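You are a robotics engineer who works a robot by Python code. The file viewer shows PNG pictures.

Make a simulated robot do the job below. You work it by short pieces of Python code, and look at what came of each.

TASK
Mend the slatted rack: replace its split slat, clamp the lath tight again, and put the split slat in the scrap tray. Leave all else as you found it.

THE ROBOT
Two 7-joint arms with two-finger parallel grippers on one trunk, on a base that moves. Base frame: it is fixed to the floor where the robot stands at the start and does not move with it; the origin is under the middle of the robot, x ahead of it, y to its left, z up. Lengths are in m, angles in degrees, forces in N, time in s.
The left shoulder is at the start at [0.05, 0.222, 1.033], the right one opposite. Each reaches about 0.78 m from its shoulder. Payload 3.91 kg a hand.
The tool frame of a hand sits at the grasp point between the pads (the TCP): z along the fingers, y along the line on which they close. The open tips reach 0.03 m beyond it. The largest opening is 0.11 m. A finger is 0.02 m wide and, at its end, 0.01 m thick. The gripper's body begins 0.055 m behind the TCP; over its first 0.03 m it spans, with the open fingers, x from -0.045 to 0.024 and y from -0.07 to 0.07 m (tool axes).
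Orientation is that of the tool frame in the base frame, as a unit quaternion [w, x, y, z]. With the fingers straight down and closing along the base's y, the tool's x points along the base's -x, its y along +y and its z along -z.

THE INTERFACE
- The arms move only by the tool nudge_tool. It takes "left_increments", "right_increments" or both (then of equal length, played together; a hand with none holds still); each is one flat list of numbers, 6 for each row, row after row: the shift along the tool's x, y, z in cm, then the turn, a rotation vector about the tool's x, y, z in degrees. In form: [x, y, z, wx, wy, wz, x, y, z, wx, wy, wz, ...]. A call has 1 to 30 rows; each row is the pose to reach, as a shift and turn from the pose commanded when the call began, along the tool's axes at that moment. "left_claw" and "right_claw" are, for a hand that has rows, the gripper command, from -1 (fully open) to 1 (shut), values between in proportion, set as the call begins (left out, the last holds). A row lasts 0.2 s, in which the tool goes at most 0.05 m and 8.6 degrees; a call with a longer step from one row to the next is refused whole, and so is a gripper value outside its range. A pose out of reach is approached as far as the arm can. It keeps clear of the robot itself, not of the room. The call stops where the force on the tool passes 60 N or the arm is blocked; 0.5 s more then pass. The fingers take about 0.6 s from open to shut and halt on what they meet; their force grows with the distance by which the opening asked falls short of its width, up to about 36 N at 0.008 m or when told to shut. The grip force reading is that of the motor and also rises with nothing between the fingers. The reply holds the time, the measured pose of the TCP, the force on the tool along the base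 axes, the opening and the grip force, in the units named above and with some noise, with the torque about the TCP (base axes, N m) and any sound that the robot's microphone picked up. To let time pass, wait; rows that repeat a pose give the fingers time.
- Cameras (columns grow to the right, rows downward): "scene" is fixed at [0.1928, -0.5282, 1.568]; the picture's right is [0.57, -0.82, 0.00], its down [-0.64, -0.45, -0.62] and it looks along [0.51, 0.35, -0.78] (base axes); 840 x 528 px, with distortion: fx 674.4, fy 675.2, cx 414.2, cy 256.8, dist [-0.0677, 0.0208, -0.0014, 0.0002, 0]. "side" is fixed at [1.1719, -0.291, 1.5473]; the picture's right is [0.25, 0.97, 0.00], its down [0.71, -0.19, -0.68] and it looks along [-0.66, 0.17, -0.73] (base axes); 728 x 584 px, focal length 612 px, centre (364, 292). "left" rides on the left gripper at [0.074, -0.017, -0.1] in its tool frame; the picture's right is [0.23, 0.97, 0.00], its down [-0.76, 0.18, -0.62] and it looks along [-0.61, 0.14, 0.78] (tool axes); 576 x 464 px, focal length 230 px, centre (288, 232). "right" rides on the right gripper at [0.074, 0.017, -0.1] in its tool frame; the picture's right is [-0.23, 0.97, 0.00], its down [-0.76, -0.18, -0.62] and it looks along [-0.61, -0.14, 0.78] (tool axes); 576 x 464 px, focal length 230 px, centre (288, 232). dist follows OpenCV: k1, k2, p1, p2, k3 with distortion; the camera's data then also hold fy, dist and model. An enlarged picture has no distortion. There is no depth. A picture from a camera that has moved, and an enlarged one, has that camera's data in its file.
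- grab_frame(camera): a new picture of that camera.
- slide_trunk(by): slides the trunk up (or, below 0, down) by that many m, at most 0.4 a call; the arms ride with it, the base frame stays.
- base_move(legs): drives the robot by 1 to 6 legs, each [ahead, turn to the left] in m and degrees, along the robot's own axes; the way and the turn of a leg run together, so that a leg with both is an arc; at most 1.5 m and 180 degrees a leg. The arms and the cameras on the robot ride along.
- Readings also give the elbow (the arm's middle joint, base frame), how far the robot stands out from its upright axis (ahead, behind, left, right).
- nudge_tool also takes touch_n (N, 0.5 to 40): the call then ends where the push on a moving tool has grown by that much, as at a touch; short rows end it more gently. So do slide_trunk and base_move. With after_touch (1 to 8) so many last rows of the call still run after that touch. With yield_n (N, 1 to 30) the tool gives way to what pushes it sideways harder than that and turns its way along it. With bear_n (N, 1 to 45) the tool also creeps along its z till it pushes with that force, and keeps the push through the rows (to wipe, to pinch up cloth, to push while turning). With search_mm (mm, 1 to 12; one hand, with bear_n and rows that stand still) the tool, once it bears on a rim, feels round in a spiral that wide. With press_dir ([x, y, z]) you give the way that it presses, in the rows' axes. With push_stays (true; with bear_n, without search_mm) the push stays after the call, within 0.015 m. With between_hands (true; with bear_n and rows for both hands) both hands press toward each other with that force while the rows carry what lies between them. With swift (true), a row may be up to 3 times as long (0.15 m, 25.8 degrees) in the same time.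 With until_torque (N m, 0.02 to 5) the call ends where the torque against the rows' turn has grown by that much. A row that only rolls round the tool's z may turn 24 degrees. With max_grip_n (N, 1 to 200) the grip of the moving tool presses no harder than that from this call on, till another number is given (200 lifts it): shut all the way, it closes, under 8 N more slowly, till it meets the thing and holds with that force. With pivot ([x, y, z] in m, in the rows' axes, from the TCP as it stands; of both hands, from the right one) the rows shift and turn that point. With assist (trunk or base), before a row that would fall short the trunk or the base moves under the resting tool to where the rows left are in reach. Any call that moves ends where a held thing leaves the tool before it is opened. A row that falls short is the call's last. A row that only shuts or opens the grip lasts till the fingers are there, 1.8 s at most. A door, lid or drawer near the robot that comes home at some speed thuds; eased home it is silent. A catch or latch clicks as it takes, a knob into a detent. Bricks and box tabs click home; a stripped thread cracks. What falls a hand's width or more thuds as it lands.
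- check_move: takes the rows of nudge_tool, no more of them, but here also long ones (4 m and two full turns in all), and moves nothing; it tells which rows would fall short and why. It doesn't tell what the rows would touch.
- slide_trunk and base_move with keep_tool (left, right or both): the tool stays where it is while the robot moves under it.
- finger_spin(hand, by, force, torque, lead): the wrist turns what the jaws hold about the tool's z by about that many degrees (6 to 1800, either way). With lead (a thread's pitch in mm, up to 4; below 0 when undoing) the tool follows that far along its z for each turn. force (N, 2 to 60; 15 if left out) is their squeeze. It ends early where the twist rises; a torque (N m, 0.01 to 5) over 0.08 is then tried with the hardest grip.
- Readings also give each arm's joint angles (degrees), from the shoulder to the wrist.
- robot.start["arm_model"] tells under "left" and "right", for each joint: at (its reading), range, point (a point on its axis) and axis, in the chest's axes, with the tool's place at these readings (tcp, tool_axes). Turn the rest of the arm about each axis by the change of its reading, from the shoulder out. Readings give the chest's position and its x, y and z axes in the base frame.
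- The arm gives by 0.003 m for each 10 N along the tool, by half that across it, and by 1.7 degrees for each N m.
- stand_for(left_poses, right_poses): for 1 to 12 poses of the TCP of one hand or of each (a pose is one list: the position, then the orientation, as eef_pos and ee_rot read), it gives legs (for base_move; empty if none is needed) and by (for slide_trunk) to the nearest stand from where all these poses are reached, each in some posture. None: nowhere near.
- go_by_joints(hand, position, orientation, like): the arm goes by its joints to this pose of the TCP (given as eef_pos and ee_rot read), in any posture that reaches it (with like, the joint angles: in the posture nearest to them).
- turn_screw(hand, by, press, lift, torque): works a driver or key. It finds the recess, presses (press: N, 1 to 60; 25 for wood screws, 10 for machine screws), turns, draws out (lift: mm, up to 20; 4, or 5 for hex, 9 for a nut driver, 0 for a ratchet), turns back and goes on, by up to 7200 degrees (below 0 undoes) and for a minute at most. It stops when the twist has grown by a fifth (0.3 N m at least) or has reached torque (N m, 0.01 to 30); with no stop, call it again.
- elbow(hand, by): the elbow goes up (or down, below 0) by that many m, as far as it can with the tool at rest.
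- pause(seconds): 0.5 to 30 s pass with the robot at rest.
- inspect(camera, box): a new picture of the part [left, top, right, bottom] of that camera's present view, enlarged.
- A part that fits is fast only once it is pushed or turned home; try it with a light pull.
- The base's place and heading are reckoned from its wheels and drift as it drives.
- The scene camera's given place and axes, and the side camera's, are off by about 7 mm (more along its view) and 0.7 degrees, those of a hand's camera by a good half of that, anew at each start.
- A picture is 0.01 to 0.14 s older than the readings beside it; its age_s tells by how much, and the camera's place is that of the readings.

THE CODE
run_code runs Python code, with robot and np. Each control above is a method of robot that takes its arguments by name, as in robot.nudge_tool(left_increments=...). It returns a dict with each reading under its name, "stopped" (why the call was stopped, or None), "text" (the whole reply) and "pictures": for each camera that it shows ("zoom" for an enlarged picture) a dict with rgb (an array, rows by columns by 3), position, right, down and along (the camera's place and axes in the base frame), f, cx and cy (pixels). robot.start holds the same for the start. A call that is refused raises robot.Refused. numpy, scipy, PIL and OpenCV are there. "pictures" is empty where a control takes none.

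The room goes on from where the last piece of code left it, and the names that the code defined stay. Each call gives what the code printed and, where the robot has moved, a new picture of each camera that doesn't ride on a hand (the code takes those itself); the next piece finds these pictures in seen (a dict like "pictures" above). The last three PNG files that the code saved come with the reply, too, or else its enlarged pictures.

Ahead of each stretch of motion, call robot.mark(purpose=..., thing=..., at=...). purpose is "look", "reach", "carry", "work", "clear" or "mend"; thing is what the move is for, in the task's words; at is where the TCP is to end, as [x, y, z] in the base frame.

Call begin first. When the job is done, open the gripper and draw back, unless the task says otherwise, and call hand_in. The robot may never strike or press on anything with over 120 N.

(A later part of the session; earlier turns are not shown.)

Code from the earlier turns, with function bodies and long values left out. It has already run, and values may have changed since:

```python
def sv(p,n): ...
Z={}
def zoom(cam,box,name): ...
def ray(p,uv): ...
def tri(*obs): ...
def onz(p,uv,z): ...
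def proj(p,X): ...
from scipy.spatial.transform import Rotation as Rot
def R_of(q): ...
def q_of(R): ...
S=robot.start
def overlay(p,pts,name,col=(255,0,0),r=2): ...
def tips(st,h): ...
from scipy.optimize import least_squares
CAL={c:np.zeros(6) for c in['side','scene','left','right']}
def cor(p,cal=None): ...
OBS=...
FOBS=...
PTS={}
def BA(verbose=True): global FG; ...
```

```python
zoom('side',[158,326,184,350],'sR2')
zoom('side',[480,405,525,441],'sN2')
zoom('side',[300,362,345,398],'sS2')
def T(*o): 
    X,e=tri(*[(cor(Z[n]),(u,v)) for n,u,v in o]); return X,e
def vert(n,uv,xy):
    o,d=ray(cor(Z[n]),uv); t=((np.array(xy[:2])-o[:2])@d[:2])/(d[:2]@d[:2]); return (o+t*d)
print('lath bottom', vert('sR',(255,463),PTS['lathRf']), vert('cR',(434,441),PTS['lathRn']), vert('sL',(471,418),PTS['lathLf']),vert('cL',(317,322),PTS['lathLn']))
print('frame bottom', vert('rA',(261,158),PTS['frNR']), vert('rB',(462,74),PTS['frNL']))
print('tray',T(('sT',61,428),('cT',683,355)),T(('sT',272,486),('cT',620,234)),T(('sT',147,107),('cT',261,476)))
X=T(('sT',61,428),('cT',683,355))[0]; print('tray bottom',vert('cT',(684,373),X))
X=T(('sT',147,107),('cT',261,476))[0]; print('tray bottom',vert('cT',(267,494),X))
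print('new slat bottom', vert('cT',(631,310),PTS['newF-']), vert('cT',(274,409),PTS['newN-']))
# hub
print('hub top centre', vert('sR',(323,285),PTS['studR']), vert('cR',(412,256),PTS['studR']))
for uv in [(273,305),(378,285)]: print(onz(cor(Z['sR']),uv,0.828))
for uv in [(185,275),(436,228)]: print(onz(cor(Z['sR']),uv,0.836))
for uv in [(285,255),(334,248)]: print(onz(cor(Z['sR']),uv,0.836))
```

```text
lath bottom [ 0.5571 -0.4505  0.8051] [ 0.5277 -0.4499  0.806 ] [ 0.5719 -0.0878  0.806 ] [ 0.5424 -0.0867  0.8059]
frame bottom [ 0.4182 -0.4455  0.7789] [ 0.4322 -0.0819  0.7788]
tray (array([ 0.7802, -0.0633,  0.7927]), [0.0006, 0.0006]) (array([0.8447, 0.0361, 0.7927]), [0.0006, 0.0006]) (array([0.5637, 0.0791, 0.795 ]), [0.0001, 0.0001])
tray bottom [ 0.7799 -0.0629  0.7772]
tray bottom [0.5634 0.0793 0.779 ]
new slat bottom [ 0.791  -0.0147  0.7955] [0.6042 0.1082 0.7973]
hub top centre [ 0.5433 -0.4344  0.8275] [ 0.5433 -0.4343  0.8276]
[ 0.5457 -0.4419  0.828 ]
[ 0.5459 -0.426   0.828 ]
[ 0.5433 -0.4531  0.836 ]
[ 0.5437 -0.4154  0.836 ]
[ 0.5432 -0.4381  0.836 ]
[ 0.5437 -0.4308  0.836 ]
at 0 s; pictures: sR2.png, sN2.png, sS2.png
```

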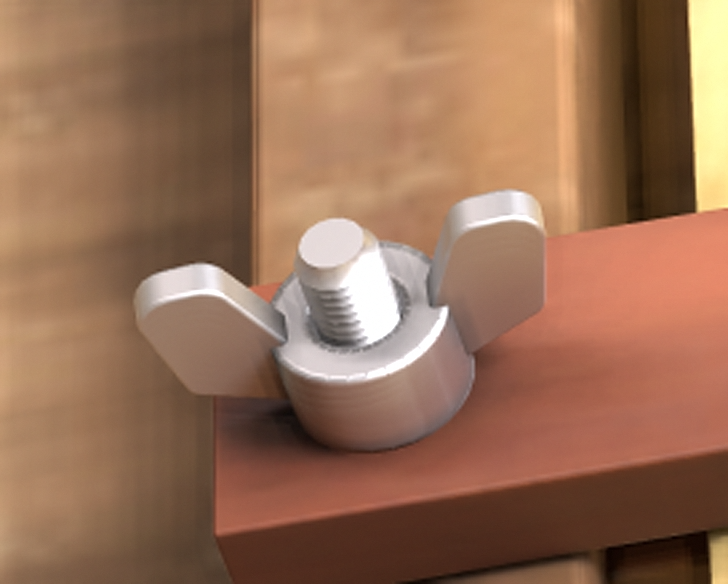

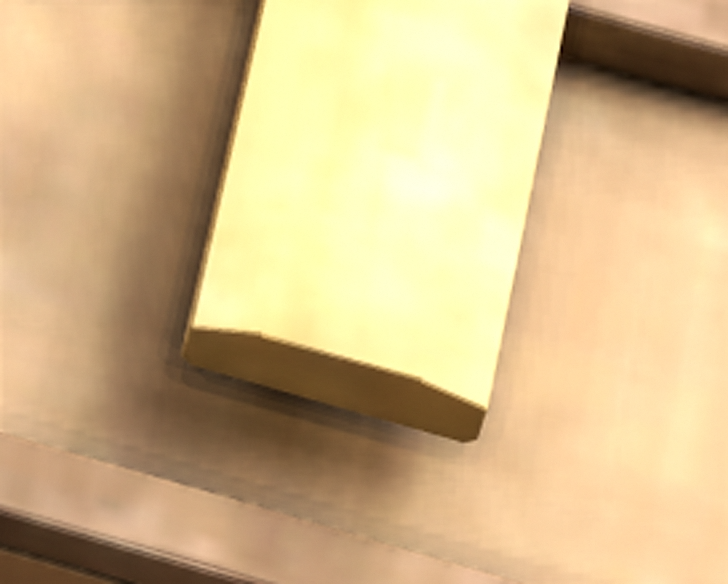

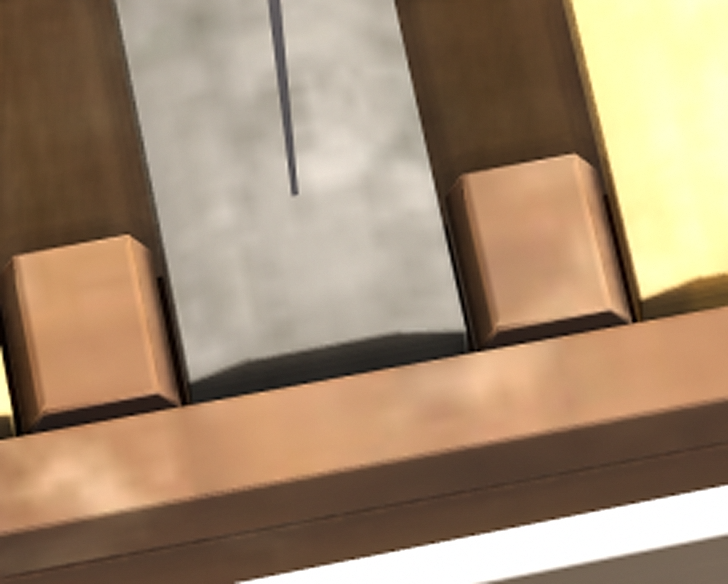

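```python
for c in ['side','scene']:
    p=dict(S['pictures'][c]); p['cam']=c; Z[c+'0']=p
sd=cor(Z['side0']); sc=cor(Z['scene0'])
print('table',[onz(sd,uv,0.779) for uv in [(62,309),(165,292),(460,248),(617,224),(20,570),(728,481),(340,560)]])
print('table sc',[onz(sc,uv,0.779) for uv in [(22,215),(250,62),(760,322),(665,524)]])
print('board top',T(('side0',424,378),('scene0',461,60)))
print('board bottom',[onz(sc,uv,0.779) for uv in [(397,255),(659,407)]])
print('red tray',T(('sT',602,452),('cT',443,80)),T(('sT',368,113),('cT',175,322)))
for z in (0.81,):
    print([onz(cor(Z['sT']),uv,z) for uv in [(366,108),(506,78),(598,456),(728,425)]], [onz(cor(Z['cT']),uv,z) for uv in [(333,29),(448,78)]])
def Rdown(yaw):
    return Rot.from_euler('z',yaw,degrees=True).as_matrix()@np.diag([-1.,1,-1])
def pose(p,yaw): return [float(x) for x in p]+q_of(Rdown(yaw))
r=robot.stand_for(left_poses=[pose([.5566,-.103,.856],0),pose([.52,-.226,.827],0),pose([.37,-.22,.84],0),pose([.68,.07,.825],-33),pose([.70,.28,.84],0)],right_poses=[pose([.5433,-.4346,.856],0),pose([.546,-.365,.838],90)])
print(r['text'])
zoom('side',[250,90,480,275],'a')
zoom('scene',[0,300,300,528],'b')
```

```text
table [array([ 0.3881, -0.6177,  0.779 ]), array([ 0.3923, -0.4485,  0.779 ]), array([0.4176, 0.0828, 0.779 ]), array([0.431 , 0.3981, 0.779 ]), array([ 0.8187, -0.6367,  0.779 ]), array([0.9375, 0.2669, 0.779 ]), array([ 0.9057, -0.2585,  0.779 ])]
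table sc [array([0.4239, 0.4032, 0.779 ]), array([0.931 , 0.3774, 0.779 ]), array([ 0.8902, -0.6342,  0.779 ]), array([ 0.5521, -0.6285,  0.779 ])]
board top (array([ 0.8453, -0.15  ,  1.041 ]), [0.0007, 0.0007])
board bottom [array([ 0.7001, -0.144 ,  0.779 ]), array([ 0.6871, -0.565 ,  0.779 ])]
red tray (array([0.8805, 0.2129, 0.8144]), [0.0013, 0.0013]) (array([0.6183, 0.209 , 0.8057]), [0.0049, 0.0049])
[array([0.614 , 0.2127, 0.81  ]), array([0.6132, 0.3183, 0.81  ]), array([0.8809, 0.2108, 0.81  ]), array([0.8824, 0.2924, 0.81  ])] [array([0.8848, 0.3224, 0.81  ]), array([0.8886, 0.2178, 0.81  ])]
legs: [[0.0, -45.0], [0.1061, 0.0], [0.0, 30.0]]
by: 0.0
at 0 s; pictures: scene, side, a.png, b.png
```

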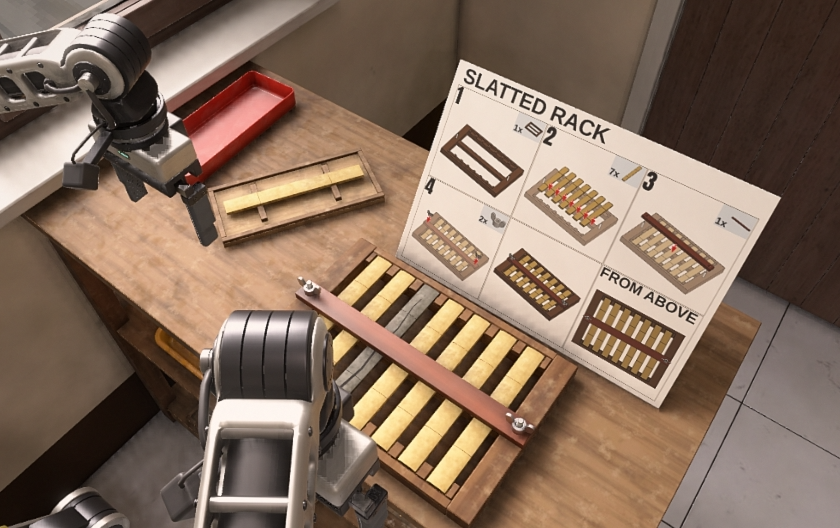

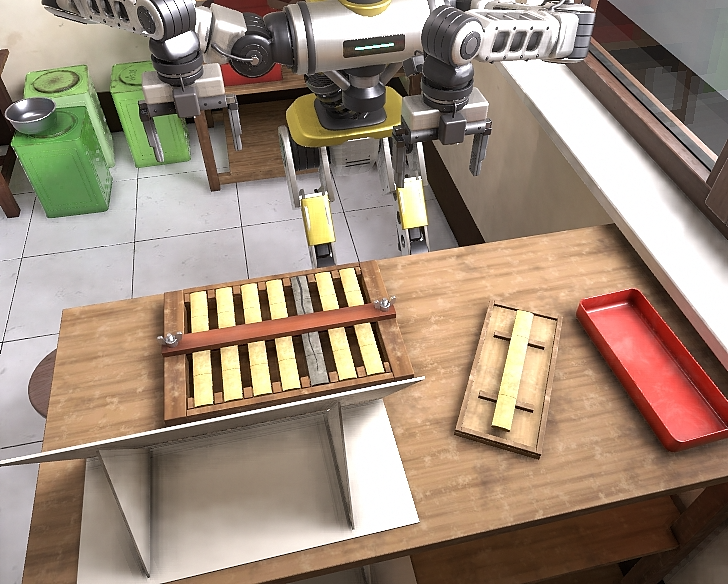

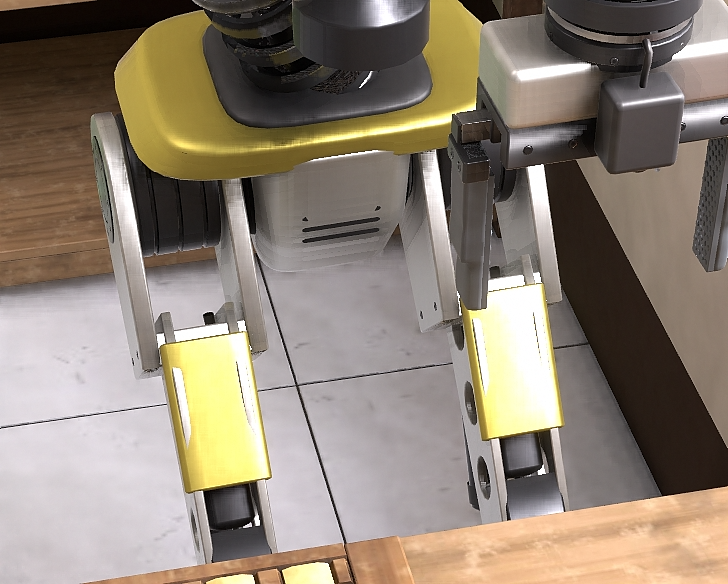

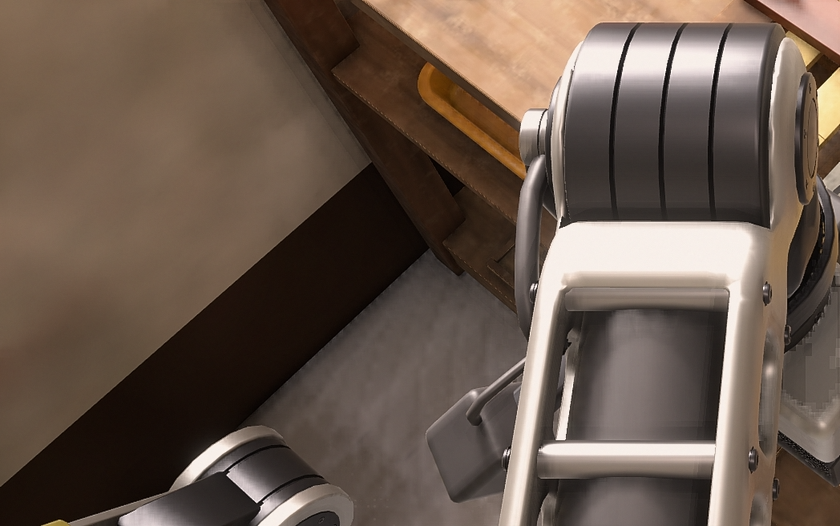

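```python
AM=S['arm_model']
def FK(h,q):
    m=AM[h]; R=np.eye(3); t=np.zeros(3); pts=[]
    for i in range(7):
        a=np.array(m['axis'][i]); a=a/np.linalg.norm(a); p=np.array(m['point'][i]); pts.append(R@p+t)
        Ri=Rot.from_rotvec(a*np.radians(q[i]-m['at'][i])).as_matrix()
        t=t+R@(p-Ri@p); R=R@Ri
    return R@np.array(m['tcp'])+t, R@np.array(m['tool_axes']).T, pts
def IK(h,P,R,base,q0,cz=1.033):
    Rb=Rot.from_euler('z',base[2],degrees=True).as_matrix(); c=np.array([base[0],base[1],cz])
    Pl=Rb.T@(np.array(P)-c); Rl=Rb.T@R
    q=np.array(q0,float)
    P0,R0,_=FK(h,q); rv=Rot.from_matrix(Rl@R0.T).as_rotvec()
    for k in np.linspace(0,1,15)[1:]:
        Pk=P0+(Pl-P0)*k; Rk=Rot.from_rotvec(rv*k).as_matrix()@R0
        for it in range(4):
            p,r,_=FK(h,q); e=np.r_[Pk-p,Rot.from_matrix(Rk@r.T).as_rotvec()]
            J=np.zeros((6,7))
            for j in range(7):
                d=q.copy(); d[j]+=.01; p2,r2,_=FK(h,d); J[:,j]=np.r_[p2-p,Rot.from_matrix(r2@r.T).as_rotvec()]/.01
            q=q+np.linalg.pinv(J,1e-4)@e
    p,r,pts=FK(h,q)
    return q, Rb@pts[3]+c, np.linalg.norm(p-Pl)
for base in [(0.098,-0.016,-18),(0.118,-0.019,-18)]:
    print(base)
    q=AM['left']['at']
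    for P,y in [([.5566,-.103,.856],4),([.5566,-.103,.856],94),([.52,-.226,.827],-2),([.37,-.22,.84],-2),([.53,-.03,.81],-2),([.68,.07,.825],-33),([.72,.265,.82],0)]:
        q,e,er=IK('left',P,Rdown(y),base,q); print(' L',P,y,q.round(0),e.round(2),round(er,4))
    q=AM['right']['at']
    for P,y in [([.5433,-.4346,.856],-86),([.5433,-.4346,.856],-176),([.546,-.365,.838],-92)]:
        q,e,er=IK('right',P,Rdown(y),base,q); print(' R',P,y,q.round(0),e.round(2),round(er,4))
def ony(p,uv,y):
    o,d=ray(p,uv); return o+d*(y-o[1])/d[1]
for uv in [(290,130),(317,197),(325,265)]: print([ony(sd,uv,y) for y in(-.10,-.13)])
print('sill edge', [ (z,onz(sd,(560,160),z),onz(sd,(700,350),z),onz(sc,(20,210),z),onz(sc,(300,25),z)) for z in(.85,.9,.95)])
```

```text
(0.098, -0.016, -18)
 L [0.5566, -0.103, 0.856] 4 [ 93.  22. -91.  89. -87.  90. -91.] [0.51 0.18 1.05] 0.0
 L [0.5566, -0.103, 0.856] 94 [ 94.  22. -93.  89. -86.  89.  -1.] [0.51 0.18 1.05] 0.0
 L [0.52, -0.226, 0.827] -2 [ 90.  -2. -93.  68. -89.  87. -94.] [0.49 0.06 1.03] 0.0
 L [0.37, -0.22, 0.84] -2 [ 92.  -5. -92.  94. -89.  88. -65.] [0.48 0.05 1.04] 0.0
 L [0.53, -0.03, 0.81] -2 [ 90.  37. -96. 107. -92.  84. -93.] [0.5  0.26 1.03] 0.0
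 L [0.68, 0.07, 0.825] -33 [  91.   43.  -95.   78.  -89.   86. -160.] [0.49 0.29 1.03] 0.0
 L [0.72, 0.265, 0.82] 0 [  90.   60.  -95.   66.  -88.   85. -156.] [0.45 0.36 1.03] 0.0
 R [0.5433, -0.4346, 0.856] -86 [-60. 156.  31.  69. -43.  64. -93.] [ 0.28 -0.43  1.16] 0.0
 R [0.5433, -0.4346, 0.856] -176 [-56. 165.  15.  69. -24.  59. -13.] [ 0.29 -0.39  1.18] 0.0
 R [0.546, -0.365, 0.838] -92 [-59. 162.  32.  76. -43.  59. -77.] [ 0.29 -0.4   1.16] 0.0
(0.118, -0.019, -18)
 L [0.5566, -0.103, 0.856] 4 [ 93.  23. -91.  94. -87.  90. -87.] [0.53 0.18 1.05] 0.0
 L [0.5566, -0.103, 0.856] 94 [ 94.  23. -93.  94. -86.  89.   3.] [0.53 0.18 1.05] 0.0
 L [0.52, -0.226, 0.827] -2 [ 90.  -1. -93.  73. -89.  87. -90.] [0.51 0.06 1.03] 0.0
 L [0.37, -0.22, 0.84] -2 [ 92.  -6. -92.  97. -89.  88. -62.] [0.5  0.04 1.04] 0.0
 L [0.53, -0.03, 0.81] -2 [ 90.  37. -96. 112. -92.  84. -90.] [0.52 0.26 1.03] 0.0
 L [0.68, 0.07, 0.825] -33 [  91.   46.  -95.   85.  -89.   86. -156.] [0.51 0.3  1.04] 0.0
 L [0.72, 0.265, 0.82] 0 [  91.   64.  -96.   73.  -88.   85. -153.] [0.46 0.38 1.03] 0.0
 R [0.5433, -0.4346, 0.856] -86 [-56. 153.  30.  76. -45.  62. -90.] [ 0.28 -0.44  1.17] 0.0
 R [0.5433, -0.4346, 0.856] -176 [-52. 164.  13.  76. -25.  55. -11.] [ 0.3  -0.39  1.19] 0.0
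 R [0.546, -0.365, 0.838] -92 [-56. 160.  31.  83. -45.  56. -75.] [ 0.3  -0.41  1.18] 0.0
[array([-0.4965, -0.1   ,  0.4993]), array([-0.2419, -0.13  ,  0.6596])]
[array([-0.0612, -0.1   ,  0.5688]), array([ 0.127 , -0.13  ,  0.7186])]
[array([-0.0088, -0.1   ,  0.3744]), array([ 0.1715, -0.13  ,  0.5538])]
sill edge [(0.85, array([0.3003, 0.3266, 0.85  ]), array([0.7765, 0.3048, 0.85  ]), array([0.4078, 0.3304, 0.85  ]), array([1.0042, 0.2985, 0.85  ])), (0.9, array([0.3626, 0.2821, 0.9   ]), array([0.8048, 0.2619, 0.9   ]), array([0.3932, 0.2704, 0.9   ]), array([0.9479, 0.2408, 0.9   ])), (0.95, array([0.4249, 0.2377, 0.95  ]), array([0.8332, 0.2191, 0.95  ]), array([0.3785, 0.2104, 0.95  ]), array([0.8916, 0.183 , 0.95  ]))]
at 0 s; pictures: none, as the robot has not moved
```

```python
def sym(p,uvR,uvL):
    f=lambda x: np.r_[proj(p,[x[0],-x[1],x[2]])-uvR, proj(p,[x[0],x[1],x[2]])-uvL]
    s=least_squares(f,[0,.12,.5]); return s.x,s.fun
pa=cor(dict(Z['a'],cam='side'))
print(sym(pa,(205,340),(503,289)), sym(pa,(228,484),(522,433)), sym(pa,(240,531),(534,478)), sym(pa,(100,115),(528,85)))
def IKc(h,P,R,base,q0,cz=1.033):
    Rb=Rot.from_euler('z',base[2],degrees=True).as_matrix(); c=np.array([base[0],base[1],cz])
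    Pl=Rb.T@(np.array(P)-c); Rl=Rb.T@R; rg=np.array(AM[h]['range'])
    def f(q):
        p,r,_=FK(h,q); return np.r_[(p-Pl)*1000,Rot.from_matrix(r@Rl.T).as_rotvec()*300,(q-q0)*0.005]
    s=least_squares(f,np.clip(q0,rg[:,0]+3,rg[:,1]-3),bounds=(rg[:,0]+2,rg[:,1]-2))
    p,r,pts=FK(h,s.x); return s.x.round(0),(Rb@pts[3]+c).round(2),round(np.linalg.norm(s.fun[:6]),1)
for base in [(0.119,-0.016,-15)]:
    for q0 in [np.array(AM['right']['at']),np.array([90,45,-90,80,-88,88,-90.])]:
      for P,y in [([.5433,-.4346,.856],3),([.5433,-.4346,.856],-86),([.5433,-.4346,.856],-176),([.546,-.365,.838],-92)]:
        print('R',P,y,IKc('right',P,Rdown(y),base,q0))
    q0=np.array(AM['left']['at'])
    for P,y in [([.5566,-.103,.856],4),([.52,-.226,.827],-2),([.37,-.22,.84],-2),([.53,-.03,.81],-2),([.68,.07,.825],-33),([.72,.25,.82],0)]:
        print('L',P,y,IKc('left',P,Rdown(y),base,q0))
```

```text
(array([0.0186, 0.1185, 0.6325]), array([-0.1852, -1.1348,  0.1903,  1.1662])) (array([0.0824, 0.119 , 0.5398]), array([ 0.0807,  0.4568, -0.0829, -0.4693])) (array([0.1187, 0.1182, 0.5235]), array([ 0.0219,  0.1207, -0.0225, -0.124 ])) (array([-0.095 ,  0.1662,  0.7521]), array([  2.1463,  15.004 ,  -2.2308, -15.5944]))
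R [0.5433, -0.4346, 0.856] 3 (array([ -64.,  138.,   50.,   80.,  -66.,   73., -170.]), array([ 0.27, -0.48,  1.12]), np.float64(0.0))
R [0.5433, -0.4346, 0.856] -86 (array([-56., 145.,  34.,  80., -54.,  65., -86.]), array([ 0.28, -0.46,  1.16]), np.float64(0.0))
R [0.5433, -0.4346, 0.856] -176 (array([-56., 145.,  34.,  80., -54.,  65.,   4.]), array([ 0.28, -0.46,  1.16]), np.float64(0.0))
R [0.546, -0.365, 0.838] -92 (array([-64., 145.,  48.,  87., -65.,  67., -64.]), array([ 0.29, -0.46,  1.13]), np.float64(0.0))
R [0.5433, -0.4346, 0.856] 3 (array([  92.,   48.,  -90.,   80.,  -89.,   91., -166.]), array([ 0.26, -0.5 ,  1.04]), np.float64(0.0))
R [0.5433, -0.4346, 0.856] -86 (array([ 92.,  48., -91.,  80., -89.,  91., -77.]), array([ 0.26, -0.5 ,  1.04]), np.float64(0.0))
R [0.5433, -0.4346, 0.856] -176 (array([ 92.,  48., -91.,  80., -89.,  91.,  13.]), array([ 0.26, -0.5 ,  1.04]), np.float64(0.0))
R [0.546, -0.365, 0.838] -92 (array([ 90.,  43., -91.,  87., -90.,  89., -59.]), array([ 0.28, -0.49,  1.03]), np.float64(0.0))
L [0.5566, -0.103, 0.856] 4 (array([ 92.,  18., -91.,  91., -88.,  90., -89.]), array([0.52, 0.18, 1.04]), np.float64(0.0))
L [0.52, -0.226, 0.827] -2 (array([ 90.,  -6., -93.,  68., -89.,  87., -93.]), array([0.5 , 0.06, 1.03]), np.float64(0.0))
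L [0.37, -0.22, 0.84] -2 (array([ 92., -10., -92.,  93., -88.,  87., -64.]), array([0.49, 0.04, 1.04]), np.float64(0.0))
L [0.53, -0.03, 0.81] -2 (array([ 87.,  33., -93., 108., -94.,  86., -91.]), array([0.51, 0.26, 1.02]), np.float64(0.0))
L [0.68, 0.07, 0.825] -33 (array([  89.,   41.,  -92.,   81.,  -90.,   87., -157.]), array([0.5 , 0.3 , 1.03]), np.float64(0.0))
L [0.72, 0.25, 0.82] 0 (array([  89.,   57.,  -93.,   71.,  -89.,   86., -151.]), array([0.46, 0.37, 1.03]), np.float64(0.0))
at 0 s; pictures: none, as the robot has not moved
```

```python
pr=zoom('right',[300,0,576,200],'a'); pl=zoom('left',[100,0,500,140],'b')
for k,h in((pr,'right'),(pl,'left')): k['cam']=h
for x in (.18,.22,.26,.3):
  for z in (.35,.45):
    print(x,z,proj(cor(pr),[x,-.12,z]).round(0),proj(cor(pr),[x,.12,z]).round(0),proj(cor(pl),[x,.12,z]).round(0),proj(sd,[x,.12,z]).round(0))
```

```text
0.18 0.35 [140. -20.] [374. -94.] [392. -77.] [423. 305.]
0.18 0.45 [168. -41.] [ 447. -130.] [ 414. -105.] [425. 279.]
0.22 0.35 [141.  28.] [364. -40.] [380. -39.] [427. 317.]
0.22 0.45 [167.  16.] [431. -64.] [399. -58.] [430. 290.]
0.26 0.35 [141.  71.] [355.  10.] [370.  -4.] [433. 328.]
0.26 0.45 [167.  67.] [417.  -5.] [386. -16.] [436. 302.]
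0.3 0.35 [142. 112.] [346.  55.] [360.  29.] [438. 340.]
0.3 0.45 [166. 114.] [404.  48.] [374.  22.] [441. 314.]
at 0 s; pictures: a.png, b.png
```

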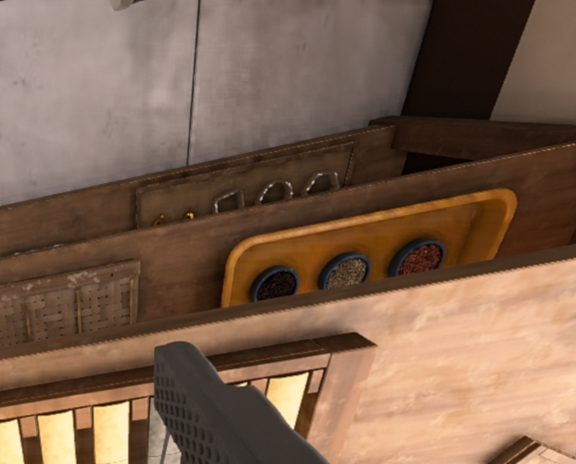

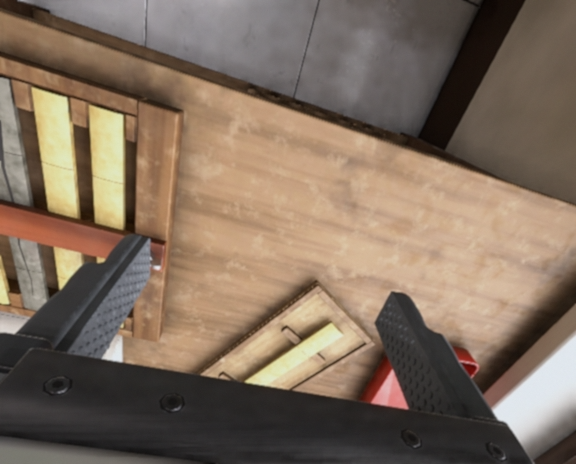

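```python
ST=S
KEYS=['t','stopped','left_eef_pos','left_ee_rot','left_ft_force','left_torque','left_gripper_width','left_finger_force','left_joint angles','right_eef_pos','right_ee_rot','right_ft_force','right_torque','right_gripper_width','right_finger_force','right_joint angles']
def upd(r,show=True):
    global ST
    ST=r
    if show: print(r['text'])
    return r
robot.mark(purpose='reach',thing='wing nuts of the lath',at=[0.56,-0.13,1.017])
r=upd(robot.base_move(legs=[[0.11,-15]]))
```

```text
t: 1.4
left_eef_pos: [0.5583, -0.133, 1.0175]
left_ee_rot: [0.0, 0.131, 0.991, 0.0]
left_ft_force: [0.4, 0.0, -1.0]
left_torque: [-0.03, 0.0, 0.0]
left_gripper_width: 0.1097
left_finger_force: 0.1
left_joint angles: [107.5, 8.2, -81.8, 70.5, -76.7, 105.6, -114.6]
left_elbow: [0.4952, 0.1346, 1.1233]
right_eef_pos: [0.3232, -0.4268, 1.0229]
right_ee_rot: [0.0, 0.132, 0.991, 0.0]
right_ft_force: [-1.1, 0.9, 0.4]
right_torque: [-0.01, 0.02, 0.02]
right_gripper_width: 0.1103
right_finger_force: 0.0
right_joint angles: [-1.9, 114.4, 25.4, 116.3, -57.6, 98.0, -145.3]
right_elbow: [0.0497, -0.5069, 1.1599]
trunk travel left (down, up): [-0.275, 0.207]
robot x, y, heading: [0.1075, -0.0143, -14.9]
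stands out: [0.51, 0.293, 0.31, 0.563]
chest position: [0.108, -0.0135, 1.0328]
chest axes: [[0.9652, -0.2616, 0.0002], [0.2616, 0.9652, 0.0001], [-0.0002, -0.0001, 1.0]]
at 1 s; pictures: scene, side
```

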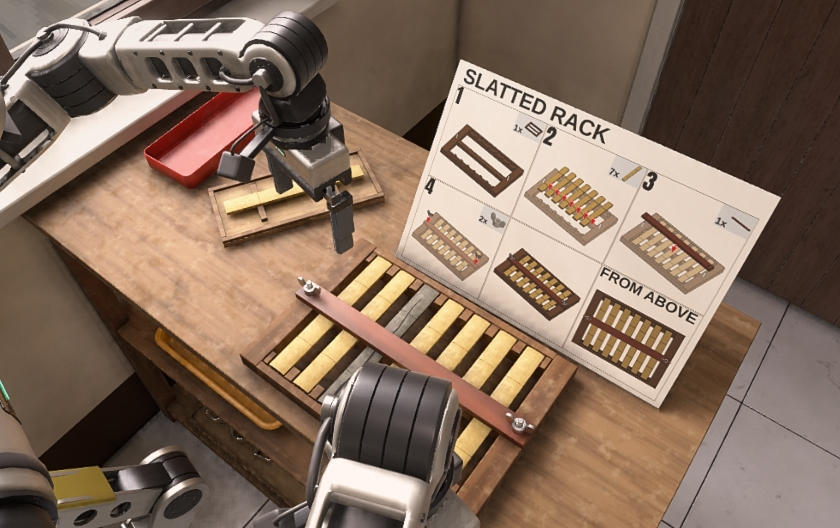

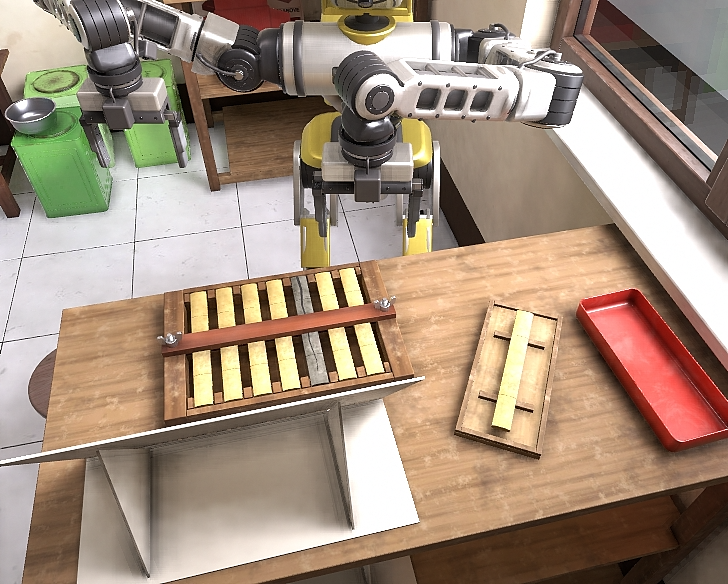

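```python
def zoom(cam,box,name,save=True):
    r=robot.inspect(camera=cam,box=[int(b) for b in box]); p=dict(r['pictures']['zoom']); p['cam']=cam; p['ep']=1; Z[name]=p
    if save: sv(p,name+'.png')
    return p
def grab(cam,name,save=True):
    r=robot.grab_frame(camera=cam); p=dict(r['pictures'][cam]); p['cam']=cam; p['ep']=1; Z[name]=p
    if save: sv(p,name+'.png')
    return p
def cur(h,st=None):
    st=st or ST
    return np.array(st[h+'_eef_pos'],float), R_of(st[h+'_ee_rot'])
def yaw_of(R): return float(np.degrees(np.arctan2(-R[0,1],R[1,1])))
def rows_from(h,poses,ref=None):
    P0,R0=ref if ref is not None else cur(h); out=[]
    for P,R in poses:
        out+=list(R0.T@(np.array(P)-P0)*100)+list(Rot.from_matrix(R0.T@R).as_rotvec(degrees=True))
    return [float(round(x,4)) for x in out]
def ease(n):
    t=np.arange(1,n+1)/n; return 0.5*t+0.5*(3*t**2-2*t**3)
def line(P0,R0,P1,R1,n,e=True):
    rv=Rot.from_matrix(R1@R0.T).as_rotvec(); ts=ease(n) if e else np.arange(1,n+1)/n
    return [(np.array(P0)+(np.array(P1)-P0)*t, Rot.from_rotvec(rv*t).as_matrix()@R0) for t in ts]
S1=ST
grab('left','l1'); 
zoom('side',[290,180,440,300],'sH1')
Pl,Rl=cur('left'); Pr,Rr=cur('right')
L=line(Pl,Rl,[.5566,-.103,.895],Rdown(4),24); Rr_=line(Pr,Rr,[.5433,-.4346,.895],Rdown(-176.5),24)
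print(robot.check_move(left_increments=rows_from('left',L),right_increments=rows_from('right',Rr_))['text'])
```

```text
every row is in reach
at 1 s; pictures: scene, side, l1.png, sH1.png
```

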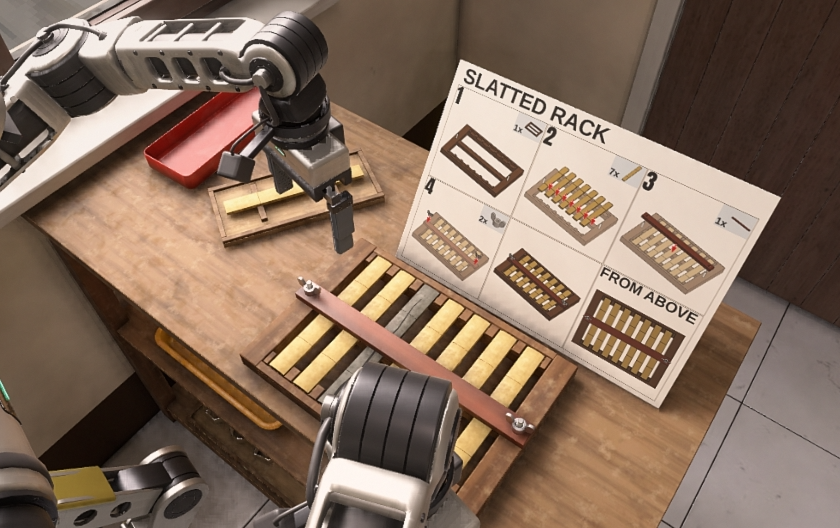

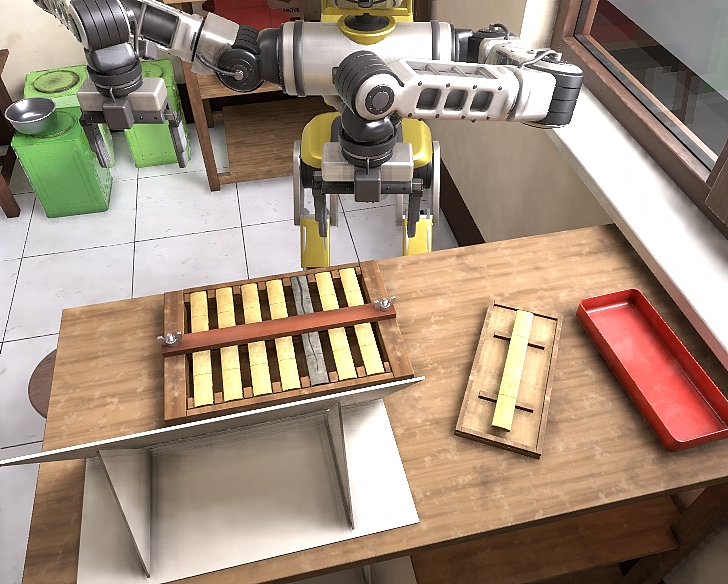

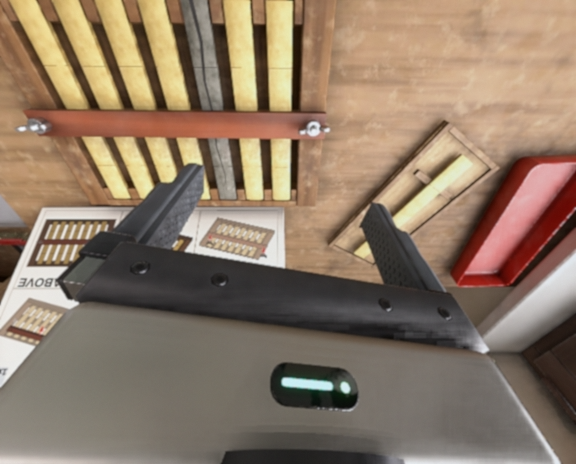

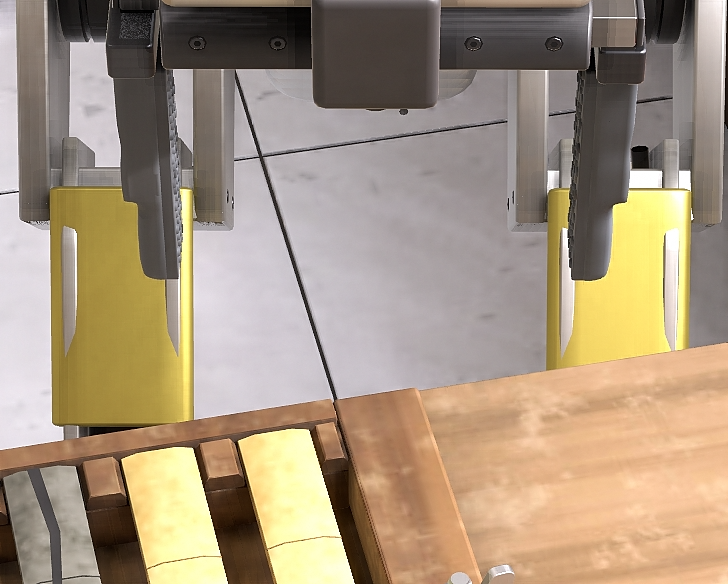

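```python
zoom('left',[170,30,350,175],'l1A')
zoom('left',[0,40,160,170],'l1B')
zoom('left',[400,110,576,300],'l1C')
```

```text
at 1 s; pictures: l1A.png, l1B.png, l1C.png
```

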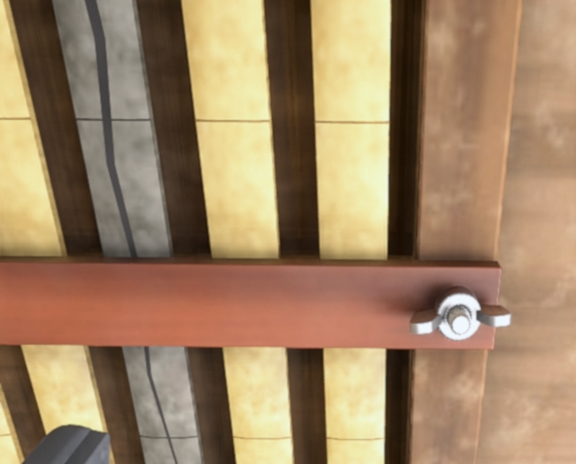

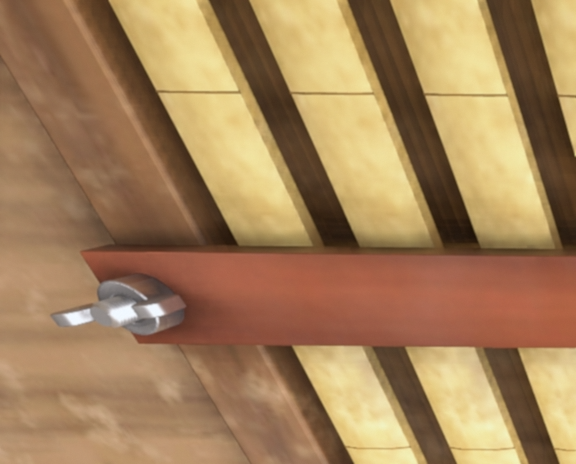

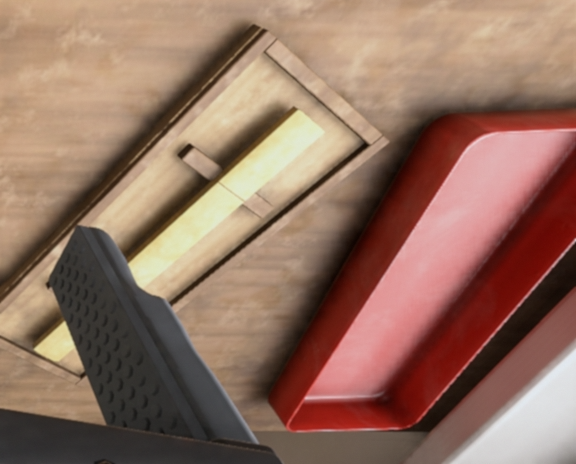

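```python
def claw(w): return float(np.clip(1-2*w/0.11,-1,1))
CMD={}
def move(L=None,R=None,wl=None,wr=None,show=True,ref=None,**kw):
    a={}
    n=max(len(L or []),len(R or []))
    for h,ps,w in(('left',L,wl),('right',R,wr)):
        if ps is None: continue
        ps=list(ps)+[ps[-1]]*(n-len(ps))
        a[h+'_increments']=rows_from(h,ps,CMD.get(h))
        if w is not None: a[h+'_claw']=claw(w)
    r=robot.nudge_tool(**a,**kw); upd(r,False)
    for h,ps in(('left',L),('right',R)):
        if ps is None: continue
        if r['stopped'] or 'bear_n' in kw or 'yield_n' in kw: CMD.pop(h,None)
        else: CMD[h]=(np.array(ps[-1][0],float),ps[-1][1])
    if show: brief(r,[h for h,ps in(('left',L),('right',R)) if ps is not None])
    return r
def brief(r,hs=('left','right')):
    extra=[l for l in r['text'].split('\n') if not l.startswith(('t:','left_','right_','trunk','robot x','stands','chest'))]
    print('t',r['t'],'stopped',r['stopped'],extra,'chest',r['chest position'])
    for h in hs:
        P,R=cur(h,r); print(' ',h,P,'yaw %.1f'%yaw_of(R),'z',R[:2,2].round(3),'F',r[h+'_ft_force'],'T',r[h+'_torque'],'w',r[h+'_gripper_width'],'g',r[h+'_finger_force'],'q',np.round(r[h+'_joint angles']).astype(int).tolist())
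def ref(h): return CMD.get(h) or cur(h)
robot.mark(purpose='reach',thing='wing nuts of the lath',at=[.5566,-.103,.885])
L=line(*ref('left'),[.5566,-.103,.885],Rdown(4),24); R=line(*ref('right'),[.5433,-.4346,.885],Rdown(-176.5),24)
r=move(L,R,wl=.056,wr=.056)
S2=r
zoom('left',[170,100,400,285],'l2'); zoom('right',[176,100,406,285],'r2')
```

```text
t 6.7 stopped None ["left joints allow a turn about the tool's z of: [80.0, -290.0]", "right joints allow a turn about the tool's z of: [170.0, -180.0]"] chest [0.109, -0.0136, 1.032]
  left [ 0.558  -0.1024  0.8848] yaw 3.8 z [-0.002 -0.002] F [-0.4, -0.2, 0.8] T [-0.01, 0.02, -0.01] w 0.056 g 0.1 q [98, 18, -93, 88, -82, 90, -92]
  right [ 0.5453 -0.4355  0.8859] yaw -176.7 z [-0.002  0.002] F [0.7, -1.4, 0.1] T [-0.04, 0.01, -0.03] w 0.056 g 0.1 q [-56, 146, 38, 75, -53, 71, 3]
at 7 s; pictures: scene, side, l2.png, r2.png
```

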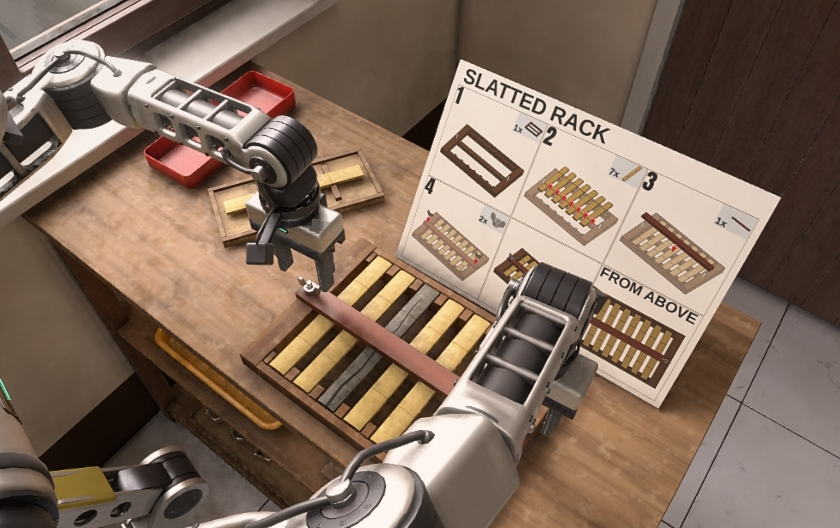

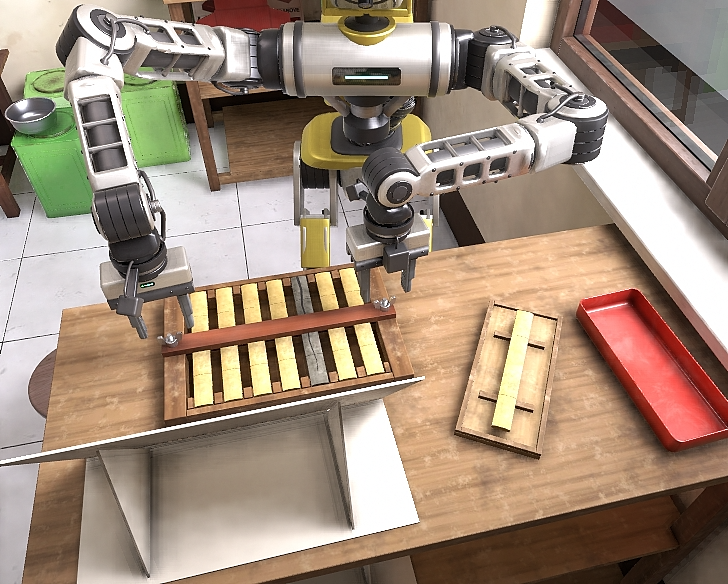

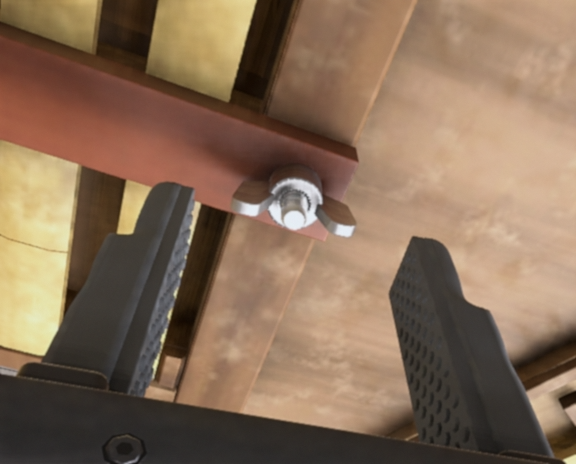

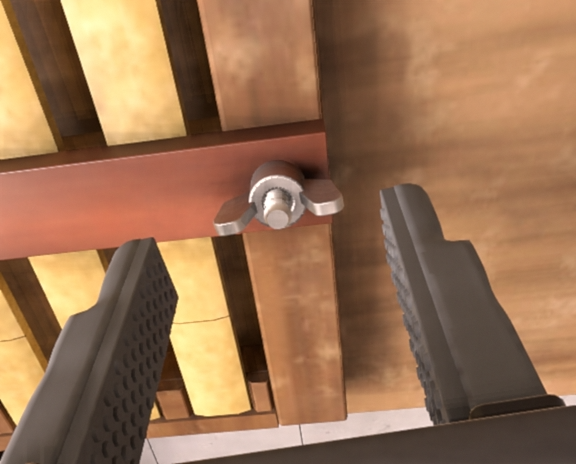

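```python
zoom('side',[110,285,220,373],'s2R'); zoom('side',[340,255,440,335],'s2L'); zoom('scene',[255,235,365,305],'c2L')
```

```text
at 7 s; pictures: s2R.png, s2L.png, c2L.png
```

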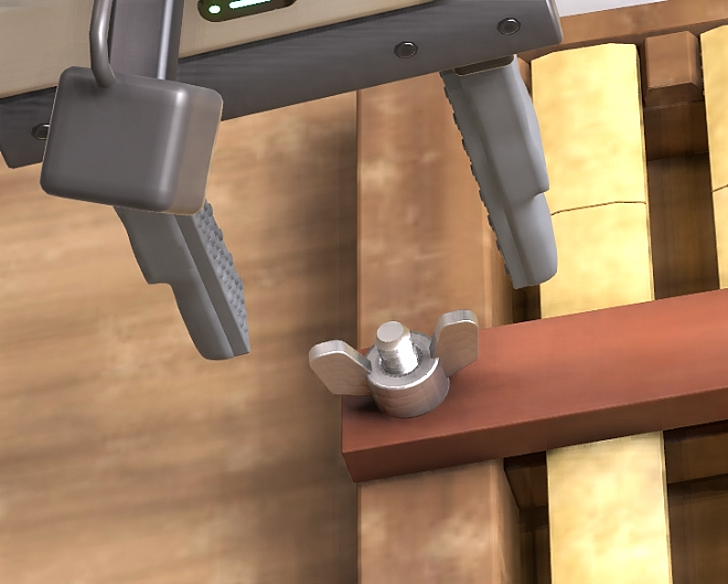

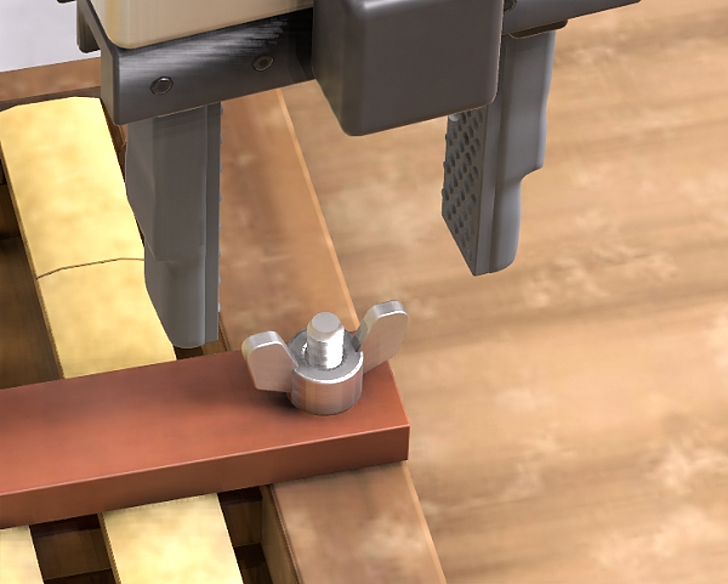

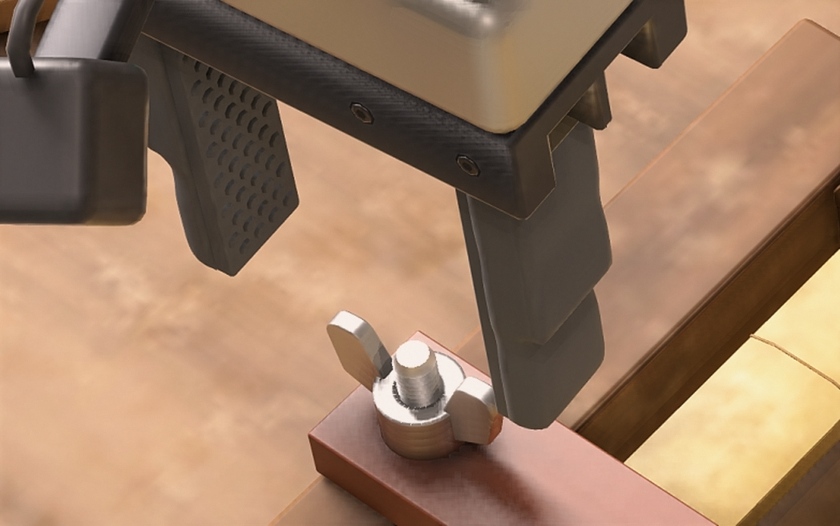

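```python
def addobs(k,*o): OBS.setdefault(k,[]).extend(o)
addobs('studL',('l2',293,220),('l1A',460,324),('s2L',325,321),('c2L',413,354))
addobs('studR',('r2',278,218),('l1B',103,313),('s2R',391,331))
addobs('lathLn',('l2',358,162),('l1A',501,269)); addobs('lathLf',('l2',326,240),('l1A',494,348))
addobs('lathRf',('r2',326,133),('l1B',138,343)); addobs('lathRn',('r2',330,223),('l1B',81,253))
addobs('frNR',('r2',346,419))
addobs('s7n-',('r2',229,317),('l1B',158,92)); addobs('s7n+',('l1B',240,93))
addobs('s1n+',('l1A',389,122)); addobs('s1n-',('l1A',315,122)); addobs('s2n+',('l1A',270,121)); addobs('s2n-',('l1A',196,121)); addobs('s3n+',('l1A',150,120)); addobs('s3n-',('l1A',77,119))
addobs('s1f+',('l1A',384,439)); addobs('s1f-',('l1A',327,438)); addobs('s2f+',('l1A',291,437)); addobs('s2f-',('l1A',234,437)); addobs('s3f+',('l1A',198,436)); addobs('s3f-',('l1A',141,436))
addobs('newN-',('l1C',299,110)); addobs('newN+',('l1C',324,131)); addobs('newF-',('l1C',34,349))
FOBS+=[('sH1',178,279,'left',S1,-1,-1),('sH1',571,280,'left',S1,-1,1),
('s2R',249,352,'right',S2,1,1),('s2R',514,288,'right',S2,1,-1),
('s2L',475,275,'left',S2,-1,1),('s2L',442,212,'left',S2,1,1),('s2L',217,340,'left',S2,-1,-1),
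('c2L',232,276,'left',S2,1,1),('c2L',299,204,'left',S2,-1,1),
('l2',194,188,'left',S2,1,-1),('l2',413,236,'left',S2,1,1),('l2',389,292,'left',S2,-1,1),
('r2',153,237,'right',S2,1,-1),('r2',178,297,'right',S2,-1,-1),('r2',380,191,'right',S2,1,1)]
EP=np.zeros(3)
def BA(verbose=True,only=None):
    global FG,EP
    names=list(OBS); cams=list(CAL)
    x0=np.concatenate([CAL[c] for c in cams]+[np.zeros(3),EP]+[tri(*[(cor(Z[n]),(u,v)) for n,u,v in OBS[k]])[0] for k in names])
    def res(x,lab=False):
        cal={c:x[6*i:6*i+6] for i,c in enumerate(cams)}; fg=x[24:27]; ep=x[27:30]; out=[]; L=[]
        Re=Rot.from_euler('z',ep[2]).as_matrix(); te=np.array([ep[0],ep[1],0])
        cc={}
        def C(n):
            if n not in cc:
                p=cor(Z[n],cal)
                if p['cam'] in('left','right') and p.get('ep',0)==0:
                    p['position']=Re@p['position']+te
                    for k in('right','down','along'): p[k]=Re@p[k]
                cc[n]=p
            return cc[n]
        for j,k in enumerate(names):
            X=x[30+3*j:33+3*j]
            for n,u,v in OBS[k]:
                p=C(n); dist=np.linalg.norm(X-p['position']); s=np.hypot(1.5,0.0003*p['f']/dist)
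                out+=list((proj(p,X)-[u,v])/s); L+=[(k,n)]*2
        for n,u,v,h,st,sx,sy in FOBS:
            X=np.array(st[h+'_eef_pos'])+R_of(st[h+'_ee_rot'])@np.array([sx*(.01+fg[0]),sy*(min(st[h+'_gripper_width'],.11)/2+fg[1]),.03+fg[2]])
            if st is S: X=Re@X+te
            p=C(n); dist=np.linalg.norm(X-p['position']); s=np.hypot(1.5,0.0005*p['f']/dist)
            out+=list((proj(p,X)-[u,v])/s); L+=[('F'+h,n)]*2
        for c in cams:
            k=1 if c in('side','scene') else .55
            out+=list(cal[c][:3]/(k*np.array([.004,.004,.007])))+list(cal[c][3:]/(k*np.radians(.45))); L+=[('prior',c)]*6
        out+=list(fg/.001)+list(ep/np.array([.005,.005,.01])); L+=[('fg','')]*6
        return (np.array(out),L) if lab else np.array(out)
    s=least_squares(res,x0,loss='soft_l1',x_scale=1e-3)
    for i,c in enumerate(cams): CAL[c]=s.x[6*i:6*i+6]
    FG=s.x[24:27]; EP=s.x[27:30]
    cov=np.linalg.inv(s.jac.T@s.jac); sdv=np.sqrt(np.diag(cov))
    for j,k in enumerate(names): PTS[k]=s.x[30+3*j:33+3*j]
    if verbose:
        for c in cams: print(c,CAL[c][:3]*1e3,np.degrees(CAL[c][3:]))
        print('fg',FG,'ep',EP)
        for j,k in enumerate(names):
            if only is None or k in only: print(k,PTS[k],sdv[30+3*j:33+3*j])
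        r,L=res(s.x,True); print('rms',r.std(),[(L[i],round(float(r[i]),1)) for i in range(len(r)) if abs(r[i])>1.8])
BA()
```

```text
side [-4.6997 -7.4709 -8.6128] [-0.4059 -0.2035  0.0573]
scene [ 5.2443 -0.7885  3.1527] [ 0.2738 -0.1977  0.1688]
left [-0.3864  1.6638 -5.8327] [-0.0363  0.0808 -0.159 ]
right [ 1.8101 -2.401  -0.2656] [-0.4583  0.1376 -0.3533]
fg [-0.0002  0.001   0.0004] ep [ 0.0012 -0.0002 -0.0025]
studR [ 0.5445 -0.4365  0.8391] [0.0005 0.0003 0.0013]
studL [ 0.5582 -0.1045  0.8395] [0.0004 0.0004 0.0012]
lathRf [ 0.5586 -0.4529  0.818 ] [0.0005 0.0003 0.0013]
lathRn [ 0.5293 -0.4515  0.8181] [0.0005 0.0004 0.0013]
lathLf [ 0.5734 -0.089   0.8177] [0.0005 0.0004 0.0012]
lathLn [ 0.5445 -0.0878  0.8168] [0.0007 0.0006 0.0016]
frFL [ 0.6829 -0.0935  0.8038] [0.0007 0.0006 0.0014]
frNL [ 0.4336 -0.0833  0.8021] [0.0008 0.0008 0.0016]
frNR [ 0.4203 -0.4467  0.8043] [0.0006 0.0004 0.0014]
frFR [ 0.6678 -0.4562  0.805 ] [0.0007 0.0005 0.0015]
crack [ 0.6476 -0.232   0.8065] [0.0006 0.0005 0.0014]
s1f+ [ 0.6148 -0.1341  0.805 ] [0.0006 0.0005 0.0014]
s1f- [ 0.6138 -0.1594  0.8058] [0.0006 0.0006 0.0014]
s2f+ [ 0.6132 -0.1757  0.8046] [0.0005 0.0005 0.0013]
s2f- [ 0.6122 -0.2012  0.8053] [0.0005 0.0005 0.0013]
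s3f+ [ 0.6114 -0.2182  0.8049] [0.0005 0.0005 0.0014]
s3f- [ 0.6104 -0.2435  0.8048] [0.0005 0.0004 0.0013]
s7f+ [ 0.6047 -0.3859  0.8041] [0.0006 0.0005 0.0014]
s7f- [ 0.6035 -0.4115  0.805 ] [0.0006 0.0005 0.0014]
s7n+ [ 0.4888 -0.3813  0.8045] [0.0005 0.0004 0.0013]
s7n- [ 0.4877 -0.407   0.8049] [0.0005 0.0004 0.0013]
s1n+ [ 0.4987 -0.1294  0.8041] [0.0006 0.0006 0.0015]
s1n- [ 0.4978 -0.1549  0.8049] [0.0006 0.0006 0.0016]
s2n+ [ 0.4972 -0.1713  0.8039] [0.0005 0.0006 0.0015]
s2n- [ 0.4964 -0.1968  0.8048] [0.0005 0.0006 0.0015]
s3n+ [ 0.4956 -0.2135  0.8038] [0.0005 0.0005 0.0014]
s3n- [ 0.4944 -0.2389  0.8041] [0.0005 0.0005 0.0014]
newN- [0.6057 0.1078 0.8034] [0.0009 0.0012 0.0017]
newN+ [0.6191 0.1284 0.8035] [0.0009 0.0011 0.0016]
newF- [ 0.7922 -0.0153  0.8033] [0.0009 0.0009 0.0017]
newF+ [0.8054 0.0054 0.8033] [0.0011 0.0013 0.002 ]
wRo [ 0.5456 -0.4504  0.8397] [0.0006 0.0004 0.0013]
wRi [ 0.5438 -0.421   0.8394] [0.0005 0.0004 0.0013]
wLo [ 0.5572 -0.0896  0.8393] [0.0005 0.0005 0.0012]
wLi [ 0.5591 -0.1191  0.8393] [0.0005 0.0005 0.0012]
rms 0.6385864970897218 [(('studR', 'l1B'), 1.9), (('frNL', 'lA'), -3.0), (('Fleft', 'c2L'), -2.2), (('Fleft', 'l2'), 2.4), (('Fleft', 'l2'), 1.8), (('prior', 'side'), -1.9), (('prior', 'right'), -1.9)]
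at 7 s; pictures: none, as the robot has not moved
```

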